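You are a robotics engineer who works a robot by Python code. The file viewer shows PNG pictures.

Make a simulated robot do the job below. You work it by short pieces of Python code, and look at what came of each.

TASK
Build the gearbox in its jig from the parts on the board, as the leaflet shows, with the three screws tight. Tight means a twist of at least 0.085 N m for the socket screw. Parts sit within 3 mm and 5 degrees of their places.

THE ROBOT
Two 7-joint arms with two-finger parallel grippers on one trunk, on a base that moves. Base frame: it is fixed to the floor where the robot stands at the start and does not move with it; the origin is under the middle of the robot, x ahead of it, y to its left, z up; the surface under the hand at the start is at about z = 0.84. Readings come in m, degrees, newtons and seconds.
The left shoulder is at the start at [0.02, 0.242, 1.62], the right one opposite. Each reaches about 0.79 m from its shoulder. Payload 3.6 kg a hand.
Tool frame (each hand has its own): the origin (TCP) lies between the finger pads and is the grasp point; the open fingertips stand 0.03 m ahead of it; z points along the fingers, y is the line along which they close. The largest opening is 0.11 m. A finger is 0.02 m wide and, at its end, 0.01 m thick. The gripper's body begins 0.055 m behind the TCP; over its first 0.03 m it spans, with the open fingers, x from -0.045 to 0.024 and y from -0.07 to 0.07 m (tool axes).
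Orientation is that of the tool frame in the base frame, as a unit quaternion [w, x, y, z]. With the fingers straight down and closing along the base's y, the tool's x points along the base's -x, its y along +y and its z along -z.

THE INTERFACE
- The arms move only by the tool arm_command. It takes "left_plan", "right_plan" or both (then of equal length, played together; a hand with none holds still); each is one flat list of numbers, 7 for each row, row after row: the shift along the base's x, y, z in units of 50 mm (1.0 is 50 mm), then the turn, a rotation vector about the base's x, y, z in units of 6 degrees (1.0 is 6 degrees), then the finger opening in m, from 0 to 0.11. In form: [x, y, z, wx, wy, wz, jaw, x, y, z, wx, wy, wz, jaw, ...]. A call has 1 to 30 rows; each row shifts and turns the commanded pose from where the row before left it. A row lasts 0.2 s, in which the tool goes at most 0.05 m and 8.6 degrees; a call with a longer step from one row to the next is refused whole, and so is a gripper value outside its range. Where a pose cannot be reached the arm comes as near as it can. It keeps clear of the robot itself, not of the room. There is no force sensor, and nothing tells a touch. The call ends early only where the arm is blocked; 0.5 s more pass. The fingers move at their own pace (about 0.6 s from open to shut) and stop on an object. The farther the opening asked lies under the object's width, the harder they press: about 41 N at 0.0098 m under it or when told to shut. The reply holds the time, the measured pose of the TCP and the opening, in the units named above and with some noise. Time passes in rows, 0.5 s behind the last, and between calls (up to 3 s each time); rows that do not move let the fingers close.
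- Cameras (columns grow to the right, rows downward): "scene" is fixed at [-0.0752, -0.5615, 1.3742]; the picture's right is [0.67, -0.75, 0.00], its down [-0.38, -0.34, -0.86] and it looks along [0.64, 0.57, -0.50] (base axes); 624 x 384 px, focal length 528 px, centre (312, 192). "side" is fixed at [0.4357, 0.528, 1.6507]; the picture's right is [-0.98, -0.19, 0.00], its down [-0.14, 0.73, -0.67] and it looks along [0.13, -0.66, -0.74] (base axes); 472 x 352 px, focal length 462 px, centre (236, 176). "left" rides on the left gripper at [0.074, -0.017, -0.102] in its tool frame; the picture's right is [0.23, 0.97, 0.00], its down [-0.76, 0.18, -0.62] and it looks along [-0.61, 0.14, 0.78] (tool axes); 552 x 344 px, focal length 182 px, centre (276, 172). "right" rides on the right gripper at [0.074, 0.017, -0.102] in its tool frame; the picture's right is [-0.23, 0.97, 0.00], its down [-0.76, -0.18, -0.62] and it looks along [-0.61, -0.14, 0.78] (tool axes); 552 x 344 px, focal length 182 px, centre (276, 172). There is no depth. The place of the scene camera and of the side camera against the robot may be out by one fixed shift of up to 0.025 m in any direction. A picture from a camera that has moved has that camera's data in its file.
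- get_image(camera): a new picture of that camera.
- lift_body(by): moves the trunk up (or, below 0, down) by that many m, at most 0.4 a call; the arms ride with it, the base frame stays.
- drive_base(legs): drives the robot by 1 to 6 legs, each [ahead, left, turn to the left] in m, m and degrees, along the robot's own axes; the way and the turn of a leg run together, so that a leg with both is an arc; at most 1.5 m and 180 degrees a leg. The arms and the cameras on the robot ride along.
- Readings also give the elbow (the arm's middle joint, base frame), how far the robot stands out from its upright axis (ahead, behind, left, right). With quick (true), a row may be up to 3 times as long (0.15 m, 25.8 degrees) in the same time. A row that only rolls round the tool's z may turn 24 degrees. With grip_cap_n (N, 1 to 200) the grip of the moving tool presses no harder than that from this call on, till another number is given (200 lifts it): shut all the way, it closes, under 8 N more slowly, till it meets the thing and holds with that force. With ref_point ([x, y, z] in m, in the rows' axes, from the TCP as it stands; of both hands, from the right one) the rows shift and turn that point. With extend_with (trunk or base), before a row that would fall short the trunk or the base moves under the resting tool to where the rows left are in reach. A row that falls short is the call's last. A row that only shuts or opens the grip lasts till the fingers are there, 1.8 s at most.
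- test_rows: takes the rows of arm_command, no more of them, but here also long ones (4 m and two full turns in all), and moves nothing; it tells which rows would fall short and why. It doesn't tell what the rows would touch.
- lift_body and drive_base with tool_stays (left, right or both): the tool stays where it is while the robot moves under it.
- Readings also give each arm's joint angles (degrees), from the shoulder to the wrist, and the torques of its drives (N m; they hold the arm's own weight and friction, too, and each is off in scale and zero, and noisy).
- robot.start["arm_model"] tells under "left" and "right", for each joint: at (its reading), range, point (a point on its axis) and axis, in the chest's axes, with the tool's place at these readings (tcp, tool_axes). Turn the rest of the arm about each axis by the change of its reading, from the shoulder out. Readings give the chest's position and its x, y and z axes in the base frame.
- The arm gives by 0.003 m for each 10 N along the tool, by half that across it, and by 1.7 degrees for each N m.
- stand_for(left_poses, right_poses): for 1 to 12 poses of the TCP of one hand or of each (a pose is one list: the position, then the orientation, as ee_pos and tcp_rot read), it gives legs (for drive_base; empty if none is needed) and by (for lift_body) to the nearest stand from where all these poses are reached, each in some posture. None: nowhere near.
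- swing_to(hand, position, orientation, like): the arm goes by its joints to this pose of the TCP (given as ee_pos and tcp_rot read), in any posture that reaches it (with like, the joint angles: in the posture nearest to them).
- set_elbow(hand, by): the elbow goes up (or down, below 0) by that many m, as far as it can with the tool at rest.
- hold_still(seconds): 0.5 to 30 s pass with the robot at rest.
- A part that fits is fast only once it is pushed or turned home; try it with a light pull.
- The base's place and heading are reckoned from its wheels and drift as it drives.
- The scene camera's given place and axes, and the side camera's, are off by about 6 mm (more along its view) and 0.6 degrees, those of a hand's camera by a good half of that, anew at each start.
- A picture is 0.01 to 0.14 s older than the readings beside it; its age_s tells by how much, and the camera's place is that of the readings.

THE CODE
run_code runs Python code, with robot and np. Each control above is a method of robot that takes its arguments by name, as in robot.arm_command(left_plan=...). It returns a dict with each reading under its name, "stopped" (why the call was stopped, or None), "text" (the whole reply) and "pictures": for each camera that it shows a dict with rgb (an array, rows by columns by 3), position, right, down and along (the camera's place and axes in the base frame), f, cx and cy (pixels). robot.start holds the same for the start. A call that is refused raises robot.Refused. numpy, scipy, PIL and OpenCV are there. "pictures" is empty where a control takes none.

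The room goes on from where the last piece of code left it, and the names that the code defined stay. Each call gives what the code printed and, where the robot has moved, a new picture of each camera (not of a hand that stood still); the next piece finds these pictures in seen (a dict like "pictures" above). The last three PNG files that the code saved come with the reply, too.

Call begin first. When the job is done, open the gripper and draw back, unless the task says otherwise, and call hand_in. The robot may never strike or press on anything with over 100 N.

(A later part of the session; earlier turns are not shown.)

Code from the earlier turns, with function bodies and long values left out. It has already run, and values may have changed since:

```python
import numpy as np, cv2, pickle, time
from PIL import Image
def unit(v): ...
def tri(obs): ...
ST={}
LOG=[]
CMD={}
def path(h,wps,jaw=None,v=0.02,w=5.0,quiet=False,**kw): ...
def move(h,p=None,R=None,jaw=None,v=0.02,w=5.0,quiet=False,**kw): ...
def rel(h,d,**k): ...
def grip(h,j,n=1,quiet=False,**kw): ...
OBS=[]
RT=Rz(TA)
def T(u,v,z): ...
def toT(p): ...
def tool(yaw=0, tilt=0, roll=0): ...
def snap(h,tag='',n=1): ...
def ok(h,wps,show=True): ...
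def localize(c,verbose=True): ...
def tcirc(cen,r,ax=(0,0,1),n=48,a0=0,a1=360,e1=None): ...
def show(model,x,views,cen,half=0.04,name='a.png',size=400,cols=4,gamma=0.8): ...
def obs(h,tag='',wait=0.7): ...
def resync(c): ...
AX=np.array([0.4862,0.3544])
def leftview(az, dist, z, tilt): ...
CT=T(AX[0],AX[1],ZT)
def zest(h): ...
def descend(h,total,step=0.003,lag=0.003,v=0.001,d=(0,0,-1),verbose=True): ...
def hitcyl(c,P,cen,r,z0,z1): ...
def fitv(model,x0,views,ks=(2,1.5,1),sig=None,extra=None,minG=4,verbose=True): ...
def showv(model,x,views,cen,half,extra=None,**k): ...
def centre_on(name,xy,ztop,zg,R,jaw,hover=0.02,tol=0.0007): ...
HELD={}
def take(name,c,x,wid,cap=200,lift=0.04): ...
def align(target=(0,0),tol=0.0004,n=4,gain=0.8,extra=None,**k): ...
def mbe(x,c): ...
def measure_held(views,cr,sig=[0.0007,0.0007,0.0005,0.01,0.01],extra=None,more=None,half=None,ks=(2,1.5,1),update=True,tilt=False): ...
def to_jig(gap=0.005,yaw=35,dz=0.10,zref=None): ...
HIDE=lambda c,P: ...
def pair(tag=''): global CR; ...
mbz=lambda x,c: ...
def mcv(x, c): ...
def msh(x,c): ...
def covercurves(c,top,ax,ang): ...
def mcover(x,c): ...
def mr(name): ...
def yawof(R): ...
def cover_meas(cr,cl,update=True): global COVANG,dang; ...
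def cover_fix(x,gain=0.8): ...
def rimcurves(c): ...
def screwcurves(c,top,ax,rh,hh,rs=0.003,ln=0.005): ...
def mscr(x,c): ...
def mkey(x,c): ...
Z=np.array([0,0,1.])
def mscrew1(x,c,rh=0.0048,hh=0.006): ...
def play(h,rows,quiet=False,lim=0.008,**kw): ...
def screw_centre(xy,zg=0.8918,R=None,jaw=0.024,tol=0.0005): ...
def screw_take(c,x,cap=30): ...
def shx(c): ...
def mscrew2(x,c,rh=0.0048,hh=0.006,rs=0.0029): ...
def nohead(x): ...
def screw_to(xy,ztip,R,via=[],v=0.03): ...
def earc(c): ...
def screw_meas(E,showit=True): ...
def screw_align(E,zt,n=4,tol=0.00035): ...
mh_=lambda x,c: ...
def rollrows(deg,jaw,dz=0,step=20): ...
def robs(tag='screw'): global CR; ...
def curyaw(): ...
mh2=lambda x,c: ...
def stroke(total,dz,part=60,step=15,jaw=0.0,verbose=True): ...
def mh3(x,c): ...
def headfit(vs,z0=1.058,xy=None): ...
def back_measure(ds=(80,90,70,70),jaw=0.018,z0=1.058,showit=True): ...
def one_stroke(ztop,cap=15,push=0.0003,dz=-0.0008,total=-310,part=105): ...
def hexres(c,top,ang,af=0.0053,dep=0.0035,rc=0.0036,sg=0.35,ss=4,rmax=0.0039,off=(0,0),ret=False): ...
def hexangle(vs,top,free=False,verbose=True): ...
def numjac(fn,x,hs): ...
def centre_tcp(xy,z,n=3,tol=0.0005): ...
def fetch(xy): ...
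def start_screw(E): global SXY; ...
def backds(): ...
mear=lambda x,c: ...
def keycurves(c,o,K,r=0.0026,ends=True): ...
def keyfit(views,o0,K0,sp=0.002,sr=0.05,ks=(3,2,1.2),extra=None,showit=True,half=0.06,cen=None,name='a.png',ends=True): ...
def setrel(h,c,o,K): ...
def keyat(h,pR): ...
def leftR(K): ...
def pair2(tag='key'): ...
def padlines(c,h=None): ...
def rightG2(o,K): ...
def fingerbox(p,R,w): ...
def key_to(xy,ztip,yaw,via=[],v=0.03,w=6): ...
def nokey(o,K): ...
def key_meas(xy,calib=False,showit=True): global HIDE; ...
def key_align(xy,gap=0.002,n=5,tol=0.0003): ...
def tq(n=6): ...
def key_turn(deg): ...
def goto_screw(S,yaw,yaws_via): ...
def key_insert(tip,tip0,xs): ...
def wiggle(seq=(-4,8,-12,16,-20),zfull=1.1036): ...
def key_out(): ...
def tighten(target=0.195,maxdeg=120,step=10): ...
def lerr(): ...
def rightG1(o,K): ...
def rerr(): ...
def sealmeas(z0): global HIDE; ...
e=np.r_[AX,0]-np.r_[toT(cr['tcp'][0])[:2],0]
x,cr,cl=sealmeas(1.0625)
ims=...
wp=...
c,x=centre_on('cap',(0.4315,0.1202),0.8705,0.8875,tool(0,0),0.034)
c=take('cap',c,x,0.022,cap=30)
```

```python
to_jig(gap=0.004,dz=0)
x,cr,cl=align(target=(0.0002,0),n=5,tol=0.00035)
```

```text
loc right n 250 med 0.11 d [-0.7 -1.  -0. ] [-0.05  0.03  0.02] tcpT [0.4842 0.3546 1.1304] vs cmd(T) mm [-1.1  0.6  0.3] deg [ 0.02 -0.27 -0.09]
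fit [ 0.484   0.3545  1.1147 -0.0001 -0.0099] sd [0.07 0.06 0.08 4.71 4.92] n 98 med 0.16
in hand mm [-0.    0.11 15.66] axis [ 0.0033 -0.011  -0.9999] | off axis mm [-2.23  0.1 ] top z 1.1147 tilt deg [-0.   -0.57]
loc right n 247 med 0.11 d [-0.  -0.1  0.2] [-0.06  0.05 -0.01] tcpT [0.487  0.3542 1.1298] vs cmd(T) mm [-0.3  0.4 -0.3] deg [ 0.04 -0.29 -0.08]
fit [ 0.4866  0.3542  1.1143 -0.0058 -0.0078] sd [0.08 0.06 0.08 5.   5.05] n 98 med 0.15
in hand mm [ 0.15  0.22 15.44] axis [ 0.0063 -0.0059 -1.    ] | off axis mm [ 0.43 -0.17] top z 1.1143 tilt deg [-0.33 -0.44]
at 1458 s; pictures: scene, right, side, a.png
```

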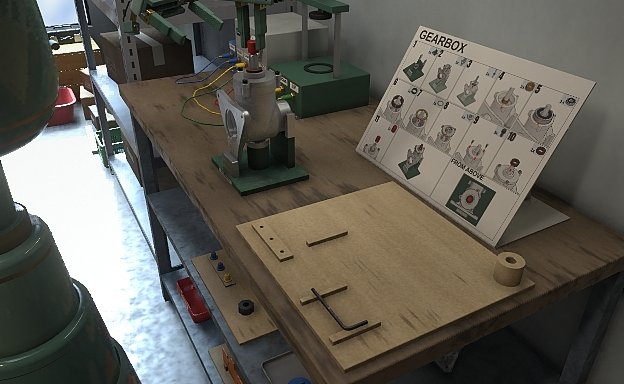

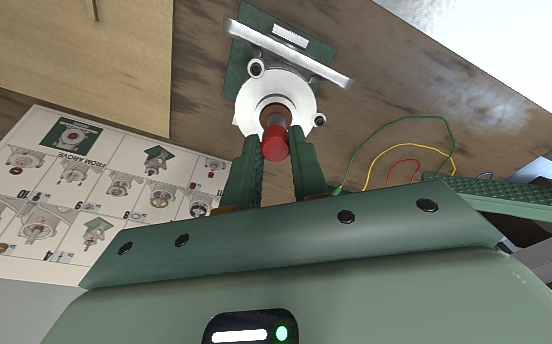

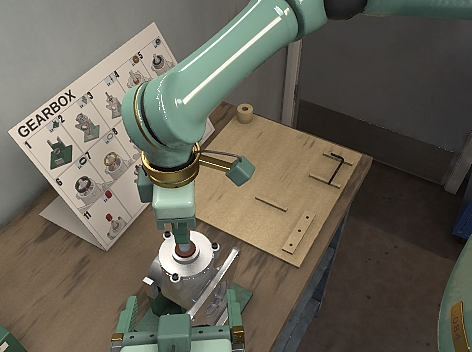

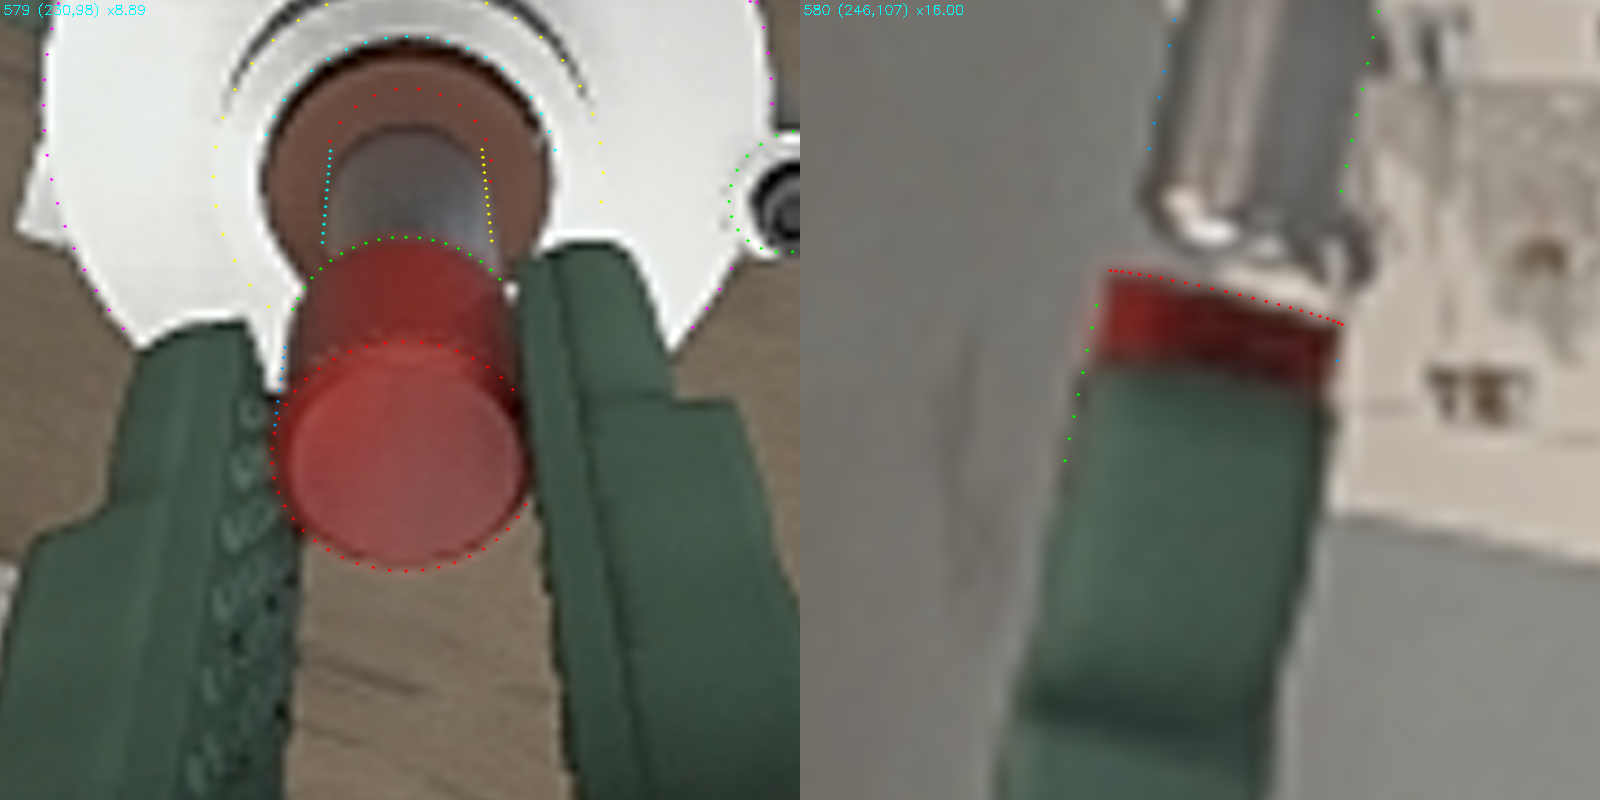

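```python
CMD['right']=(cr['tcp'][0].copy(),CMD['right'][1])
hit=descend('right',0.030,step=0.003,lag=0.003,v=0.001)
cr,cl=pair('cap'); x=measure_held([cr,cl],cr,extra=lambda c,P:np.ones(len(P),bool),update=False)
```

```text
z 1.1269 err [-0.6  0.2  0.1] [15.92, 0.69, 7.03, 1.4, -0.06, 0.03, 0.04] 0.0211
z 1.1239 err [0.4 0.6 0.1] [15.72, 0.07, 6.73, 0.74, -0.18, -0.01, -0.02] 0.0211
z 1.1202 err [-0.   0.3 -0.6] [15.73, -0.17, 7.0, 0.6, -0.16, 0.01, -0.01] 0.0211
z 1.1162 err [-0.4 -0.4 -1.6] [16.49, -0.33, 7.26, 0.59, 0.0, -0.16, -0.05] 0.0211
z 1.1148 err [0.1 0.8 0. ] [16.11, -0.06, 6.89, 1.02, -0.18, 0.02, -0.01] 0.0211
z 1.1119 err [0.4 0.3 0.1] [15.83, 0.27, 6.98, 0.41, -0.14, -0.13, -0.06] 0.0211
z 1.1082 err [ 0.1  0.3 -0.6] [15.55, 1.1, 6.63, 0.94, -0.24, -0.09, -0.07] 0.0211
z 1.1076 err [-0.   0.4  1.8] [14.58, -0.22, 6.42, 0.29, -0.3, 0.0, -0.01] 0.0211
z 1.1081 err [-1.   0.5  5.3] [11.35, 0.59, 4.1, 0.41, -0.23, 0.11, -0.05] 0.0211
contact
loc right n 263 med 0.11 d [ 0.  -0.1 -0.2] [-0.    0.06  0.  ] tcpT [0.4862 0.3544 1.1079] vs cmd(T) mm [-0.7  0.3  5.1] deg [ 0.13 -0.33 -0.11]
fit [0.4859 0.3545 1.0922 0.0085 0.0028] sd [0.08 0.06 0.08 5.01 5.65] n 95 med 0.18
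in hand mm [ 0.13  0.11 15.73] axis [-0.0131 -0.0043 -0.9999] | off axis mm [-0.31  0.15] top z 1.0922 tilt deg [0.48 0.16]
at 1467 s; pictures: scene, right, side, a.png
```

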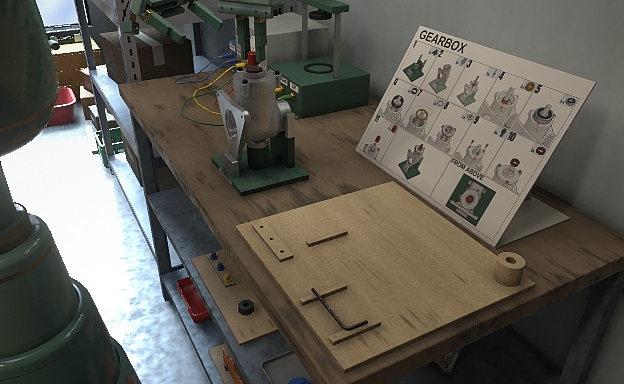

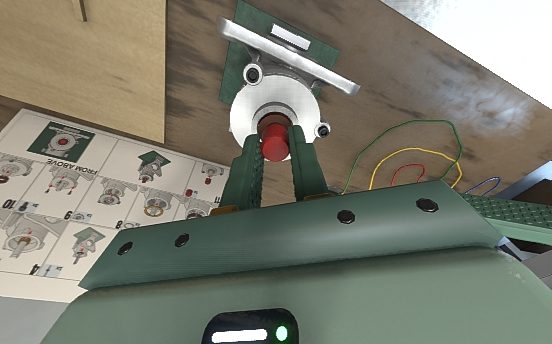

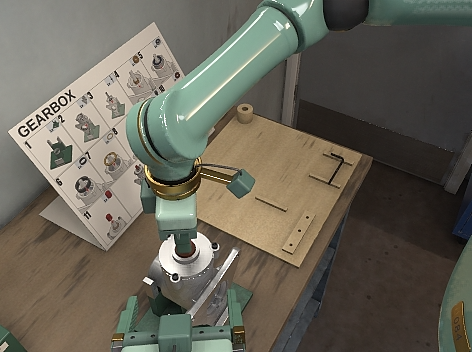

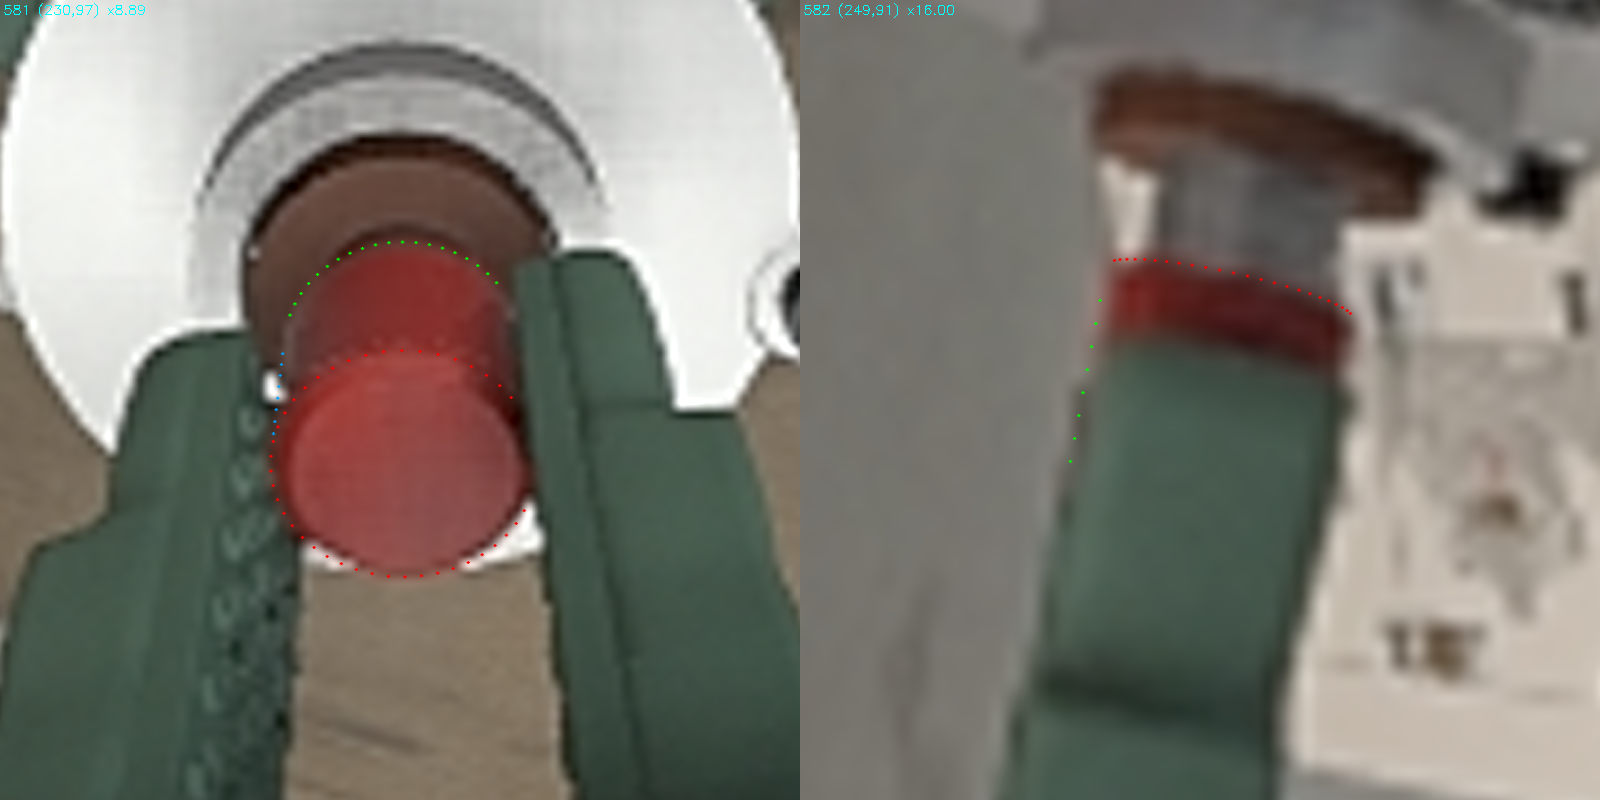

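```python
rel('right',[0,0,0.004],v=0.002,quiet=True); grip('right',0.032,3,quiet=True); HELD.clear()
rel('right',[0,0,0.026],v=0.005,quiet=True)
def capmeas():
    global HIDE
    H0=HIDE; HIDE=lambda c,P:~hitcyl(c,P,CT,0.0153,1.05,1.0635)&~hitcyl(c,P,CT,0.0115,1.071,1.094)
    cr,cl=pair('cap'); HIDE=H0
    x=fitv(mr('cap'),[AX[0],AX[1],1.0922,0,0],[cr,cl],sig=[0.0005,0.0005,0.002,0.02,0.02],ks=(2,1.5,1))
    showv(mr('cap'),x,[cr,cl],T(*x[:3])-Z*0.018,0.04,size=800); return x,cr,cl
x,cr,cl=capmeas(); CMD['right']=(cr['tcp'][0].copy(),CMD['right'][1])
move('right',T(AX[0],AX[1],1.127),jaw=0.002,v=0.002,quiet=True); grip('right',0.002,2,quiet=True)
for k in range(8):
    rel('right',[0,0,-0.002],v=0.001,quiet=True,lim=0.012); print('cmd %.4f'%CMD['right'][0][2],'z %.4f'%zest('right')[2],ST['right_joint torques'])
    if zest('right')[2]-CMD['right'][0][2]>0.0065: break
rel('right',[0,0,0.024],v=0.004,quiet=True,lim=0.012); grip('right',0.05,2,quiet=True)
x,cr,cl=capmeas()
```

```text
loc right n 242 med 0.12 d [ 0.7 -0.3 -0.1] [-0.02  0.   -0.07] tcpT [0.4868 0.3548 1.1315] vs cmd(T) mm [ 0.   0.7 -1.3] deg [ 0.08 -0.22 -0.09]
fit [ 0.4857  0.3546  1.0927  0.0067 -0.0044] sd [0.07 0.05 0.08 5.53 5.95] n 133 med 0.20
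cmd 1.1250 z 1.1252 [16.34, -0.05, 7.1, 0.93, -0.12, 0.06, -0.01]
cmd 1.1230 z 1.1242 [16.16, -0.38, 7.18, 0.81, -0.06, 0.03, 0.0]
cmd 1.1210 z 1.1223 [15.68, 0.7, 7.25, 1.24, -0.12, 0.07, -0.03]
cmd 1.1190 z 1.1219 [14.67, -0.54, 6.59, 1.23, 0.0, 0.12, 0.0]
cmd 1.1170 z 1.1218 [12.12, 0.52, 4.8, 0.81, -0.13, 0.2, 0.05]
cmd 1.1150 z 1.1217 [10.11, -1.11, 3.26, 0.23, 0.0, 0.41, -0.05]
loc right n 228 med 0.13 d [ 0.1 -0.6  0. ] [-0.06  0.05  0.  ] tcpT [0.4862 0.3536 1.1397] vs cmd(T) mm [ 0.  -0.8  0.7] deg [-0.02 -0.15 -0.07]
fit [ 0.4858  0.3546  1.0925  0.0065 -0.0172] sd [0.07 0.05 0.09 6.14 5.77] n 138 med 0.19
at 1479 s; pictures: scene, right, side, a.png
```

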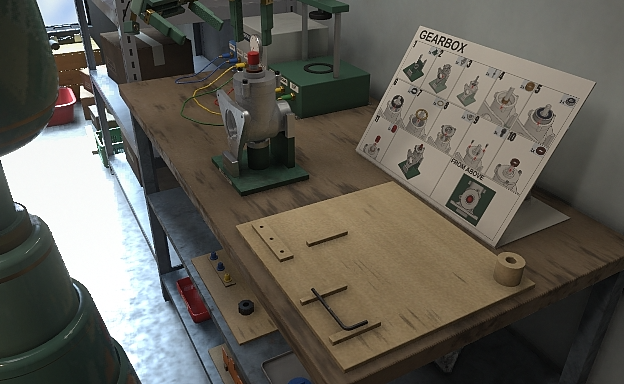

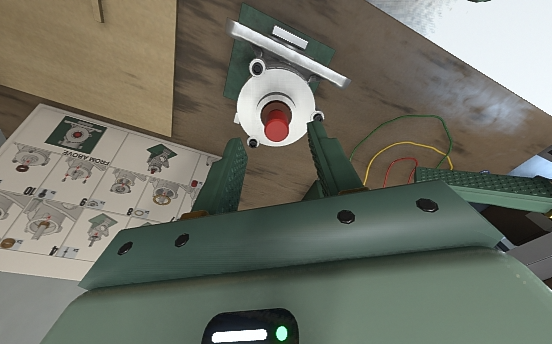

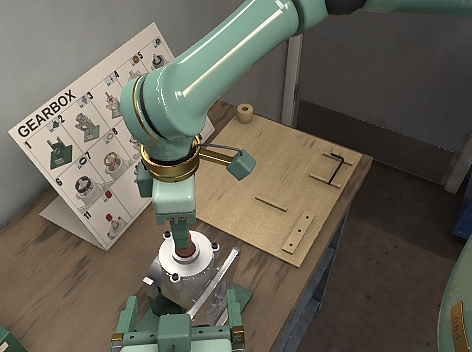

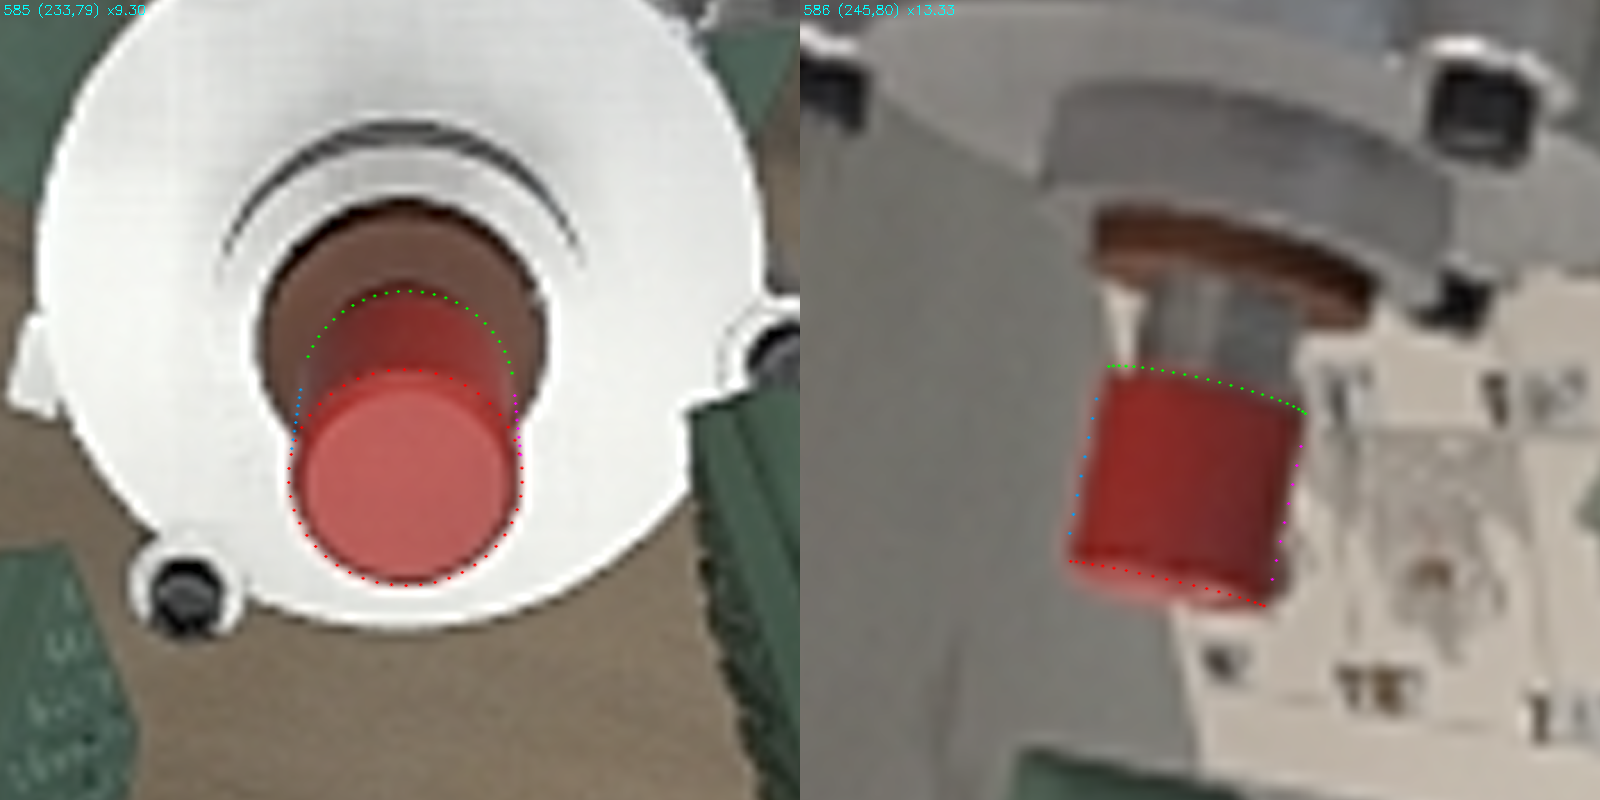

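```python
vs_=[OBS[i] for i in (568,570,433,461,491,507)]
mt=lambda x,c:[tcirc(T(*x[:3]),x[3],n=40)]
xt=fitv(mt,[AX[0],AX[1],1.089,0.0068],vs_,sig=[0.0005,0.0005,0.002,0.001],ks=(1.5,1,0.8))
show(mt,xt,vs_,T(*xt[:3]),0.016,size=400,cols=3,name='b.png')
# where is the leaflet's final picture?
c3=OBS[3]; c0=OBS[0]
for i in range(4): print(i,toT(OBS[i]['position']).round(3),toT(OBS[i]['along']).round(2),toT(OBS[i]['tcp'][0]).round(3) if 'tcp' in OBS[i] else None)
sc=robot.start['pictures']['scene']; sd_=robot.start['pictures']['side']
print(toT(tri([sc,sd_],[(412,160),(146,178)])[0] if isinstance(tri([sc,sd_],[(412,160),(146,178)]),tuple) else tri([sc,sd_],[(412,160),(146,178)])))
```

```text
fit [0.486  0.3549 1.0896 0.0065] sd [0.03 0.03 0.07 0.02] n 223 med 0.14
0 [0.624 0.236 1.091] [ 0.98 -0.14 -0.12] [0.741 0.22  1.071]
1 [0.663 0.207 1.155] [ 0.98 -0.14 -0.12] [0.78  0.191 1.135]
2 [0.647 0.076 1.121] [ 0.99 -0.14 -0.04] [0.765 0.06  1.11 ]
3 [0.585 0.218 0.991] [ 0.99 -0.14  0.05] [0.703 0.202 0.991]
Traceback (most recent call last):
  File "code170", line 9, in <module>
    print(toT(tri([sc,sd_],[(412,160),(146,178)])[0] if isinstance(tri([sc,sd_],[(412,160),(146,178)]),tuple) else tri([sc,sd_],[(412,160),(146,178)])))
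                                                                   ~~~^^^^^^^^^^^^^^^^^^^^^^^^^^^^^^^^
TypeError: tri() takes 1 positional argument but 2 were given
at 1479 s; pictures: b.png
```

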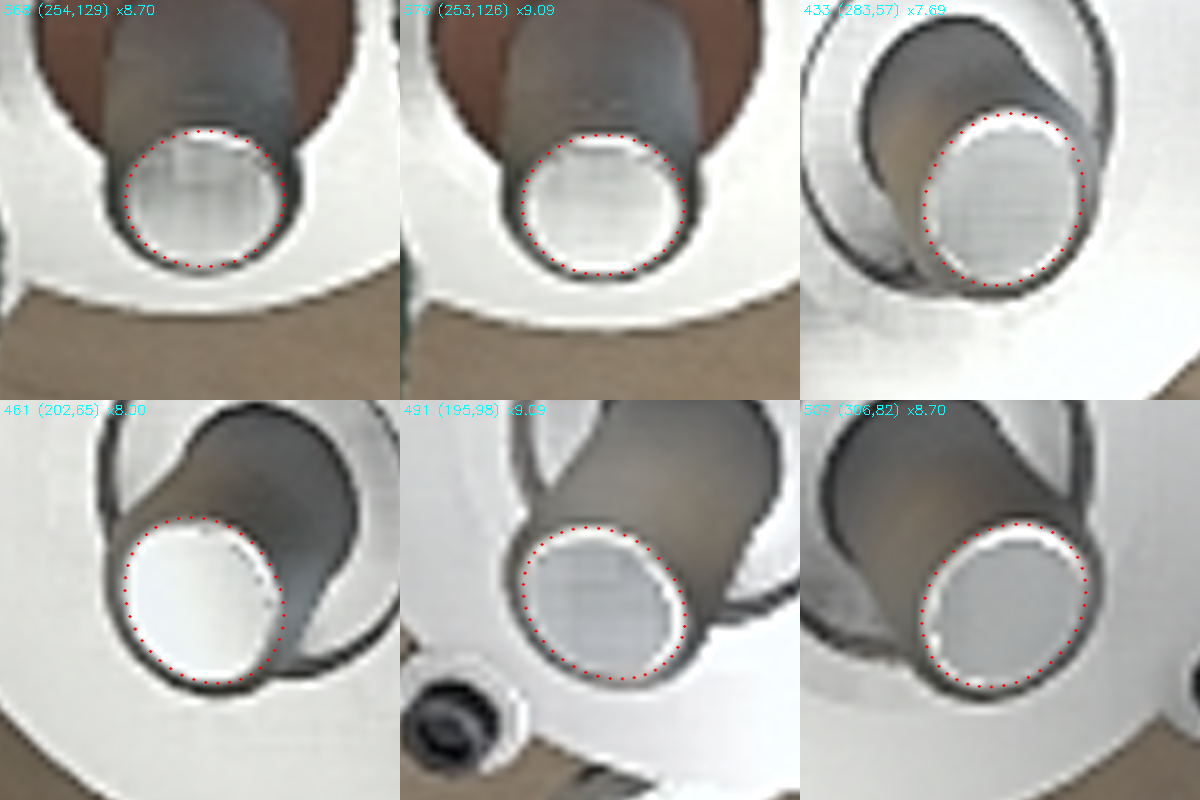

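```python
resync(cr)
path('right',[(T(AX[0],AX[1],1.17),None),(T(0.46,0.27,1.18),tool(35,0))],jaw=0.11,v=0.02)
c=obs('right','final'); cl=snap('left','final'); localize(cl); resync(c); resync(cl)
hs=[(c['tcp'][0],c['tcp'][1],ST['right_grip_width']),(cl['tcp'][0],cl['tcp'][1],ST['left_grip_width'])]; c['hands']=cl['hands']=hs
mfl=lambda x,c:[tcirc(T(*x[:3]),0.0407,unit(T(x[3],x[4],1)),n=90),tcirc(T(*x[:3])+unit(T(x[3],x[4],1))*0.0095,0.021,unit(T(x[3],x[4],1)),n=50)]
exx=lambda c,P:~hitcyl(c,P,CT,0.0115,1.05,1.094)&~hitcyl(c,P,CT,0.0153,1.05,1.0635)&~hitcyl(c,P,CT,0.0205,1.049,1.058)
xf=fitv(mfl,[AX[0],AX[1],1.049,0,0],[c,cl],sig=[0.002,0.002,0.002,0.03,0.03],extra=exx)
print('cover off its earlier place mm',((xf[:3]-[AX[0],AX[1],1.049])*1000).round(1),'tilt deg',np.degrees(xf[3:]).round(2))
show(None,None,[c,cl],T(AX[0],AX[1],1.0),0.12,size=800)
wl=[leftview(-55,0.22,1.18,60)]; wr=[(T(0.44,0.10,1.20),tool(20,0))]
assert ok('left',wl) and ok('right',wr)
path('left',wl,jaw=0.11,v=0.025); path('right',wr,jaw=0.11,v=0.025)
ims=[np.hstack([robot.start['pictures'][k]['rgb'],robot.get_image(camera=k)['pictures'][k]['rgb']]) for k in('scene','side')]
W=max(i.shape[1] for i in ims); Image.fromarray(np.vstack([np.pad(i,((0,0),(0,W-i.shape[1]),(0,0))) for i in ims])).save('b.png')
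```

```text
right t 1481.1 p [0.5247 0.0954 1.1809] err mm [ 0.3 -1.9  0.9] deg [ 0.05 -0.34 -0.15] w 0.1099 q [86.3, 40.6, -94.8, 103.9, 115.3, -100.1, 79.7]
loc right n 275 med 0.16 d [-0.  -0.   0.2] [0.   0.01 0.02] tcpT [0.4609 0.2695 1.1811] vs cmd(T) mm [ 0.9 -0.5  1.1] deg [ 0.04 -0.19 -0.09]
loc left n 0 med 0.00 d [0. 0. 0.] [0. 0. 0.] tcpT [0.4078 0.467  1.1279] vs cmd(T) mm [-0.9  2.1 -2.1] deg [-0.14 -0.02 -0.02]
fit [ 0.487   0.355   1.0479 -0.0062  0.0025] sd [0.07 0.07 0.06 2.02 1.94] n 178 med 0.19
cover off its earlier place mm [ 0.8  0.6 -1.1] tilt deg [-0.36  0.14]
left t 1483.1 p [0.5174 0.3785 1.1797] err mm [-3.1 -1.6 -0.3] deg [-0.13 -0.25  0.43] w 0.1096 q [39.5, 49.7, -53.8, 110.3, 106.0, -48.4, -27.9]
right t 1485.0 p [ 0.4462 -0.0563  1.2006] err mm [-1.6 -0.6  0.6] deg [ 0.34 -0.23  0.13] w 0.1099 q [88.4, 72.4, -95.0, 121.7, 116.7, -100.9, 80.7]
at 1485 s; pictures: scene, right, left, side, a.png, b.png
```

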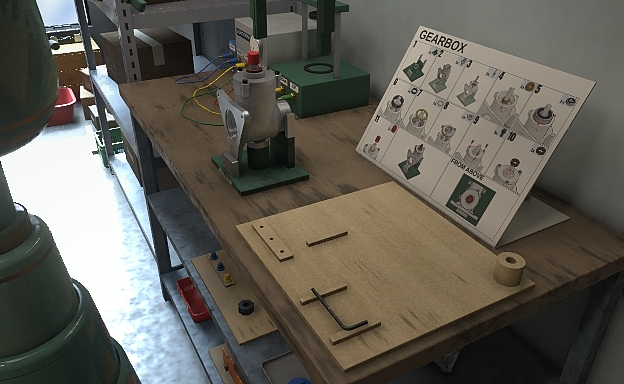

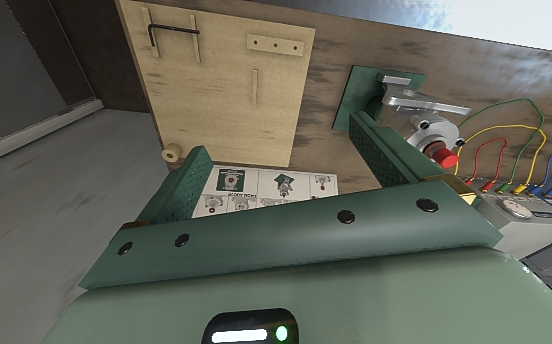

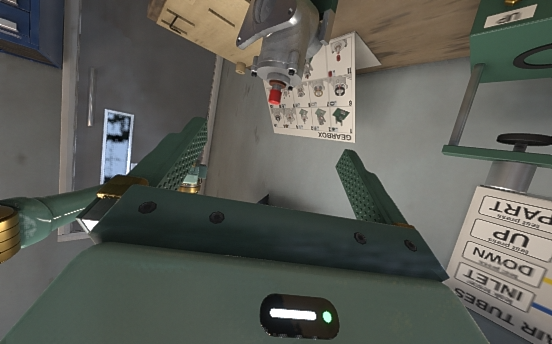

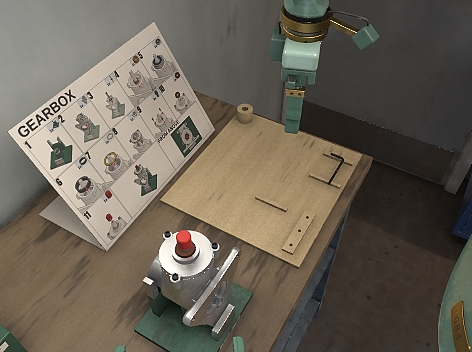

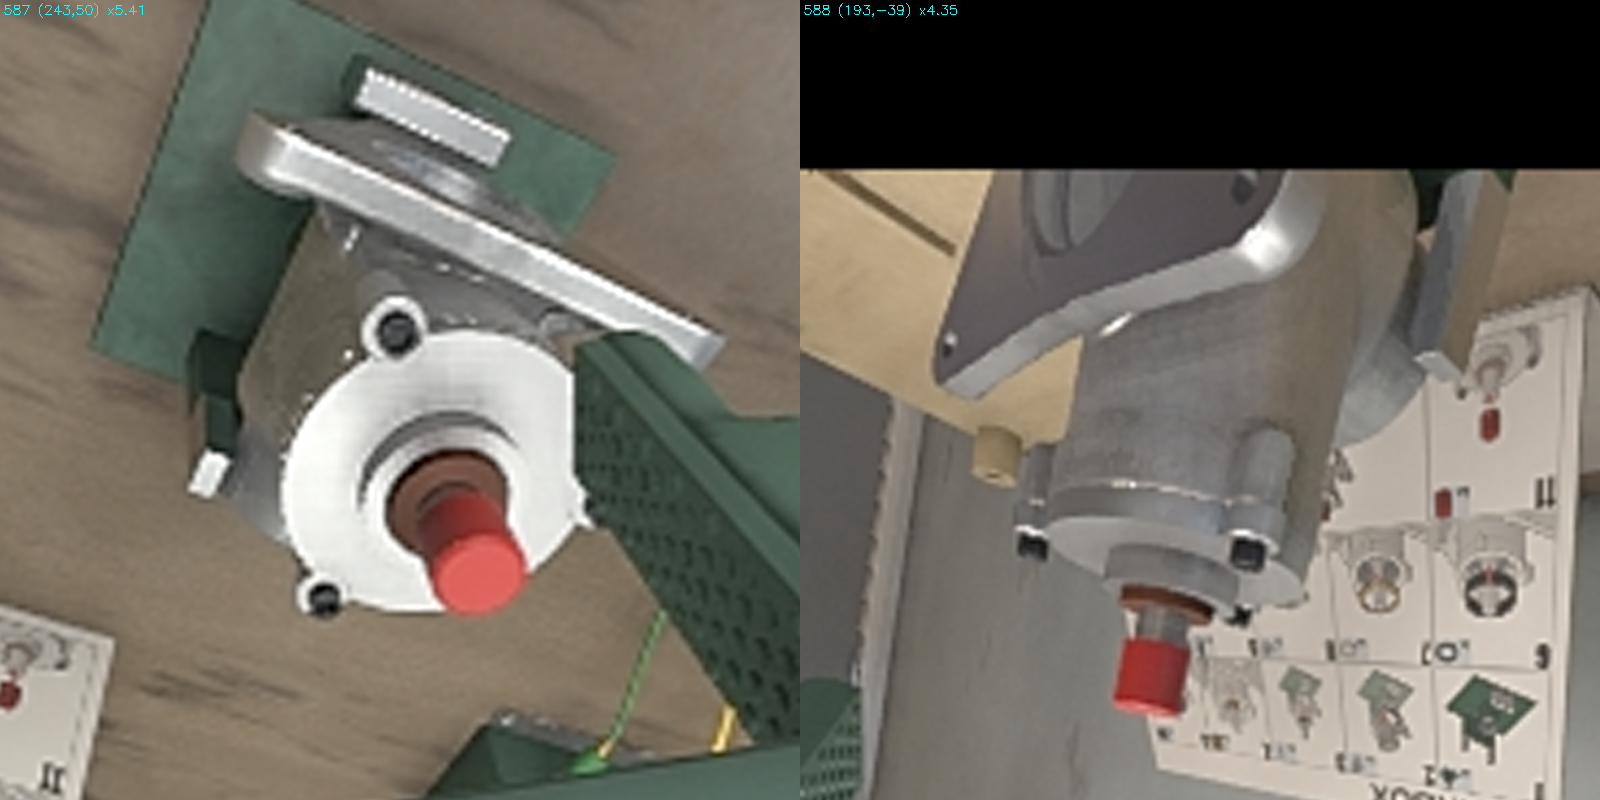

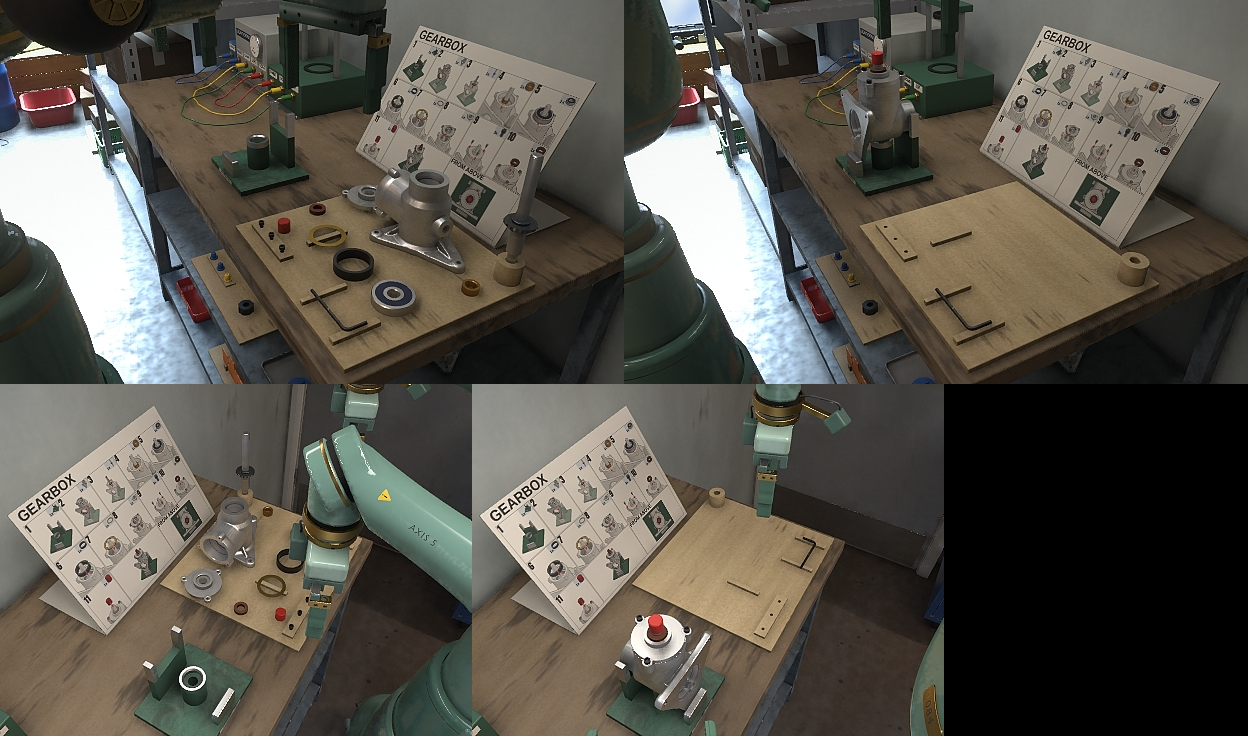

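Request:
hand_in()

```text
Handed in.
```

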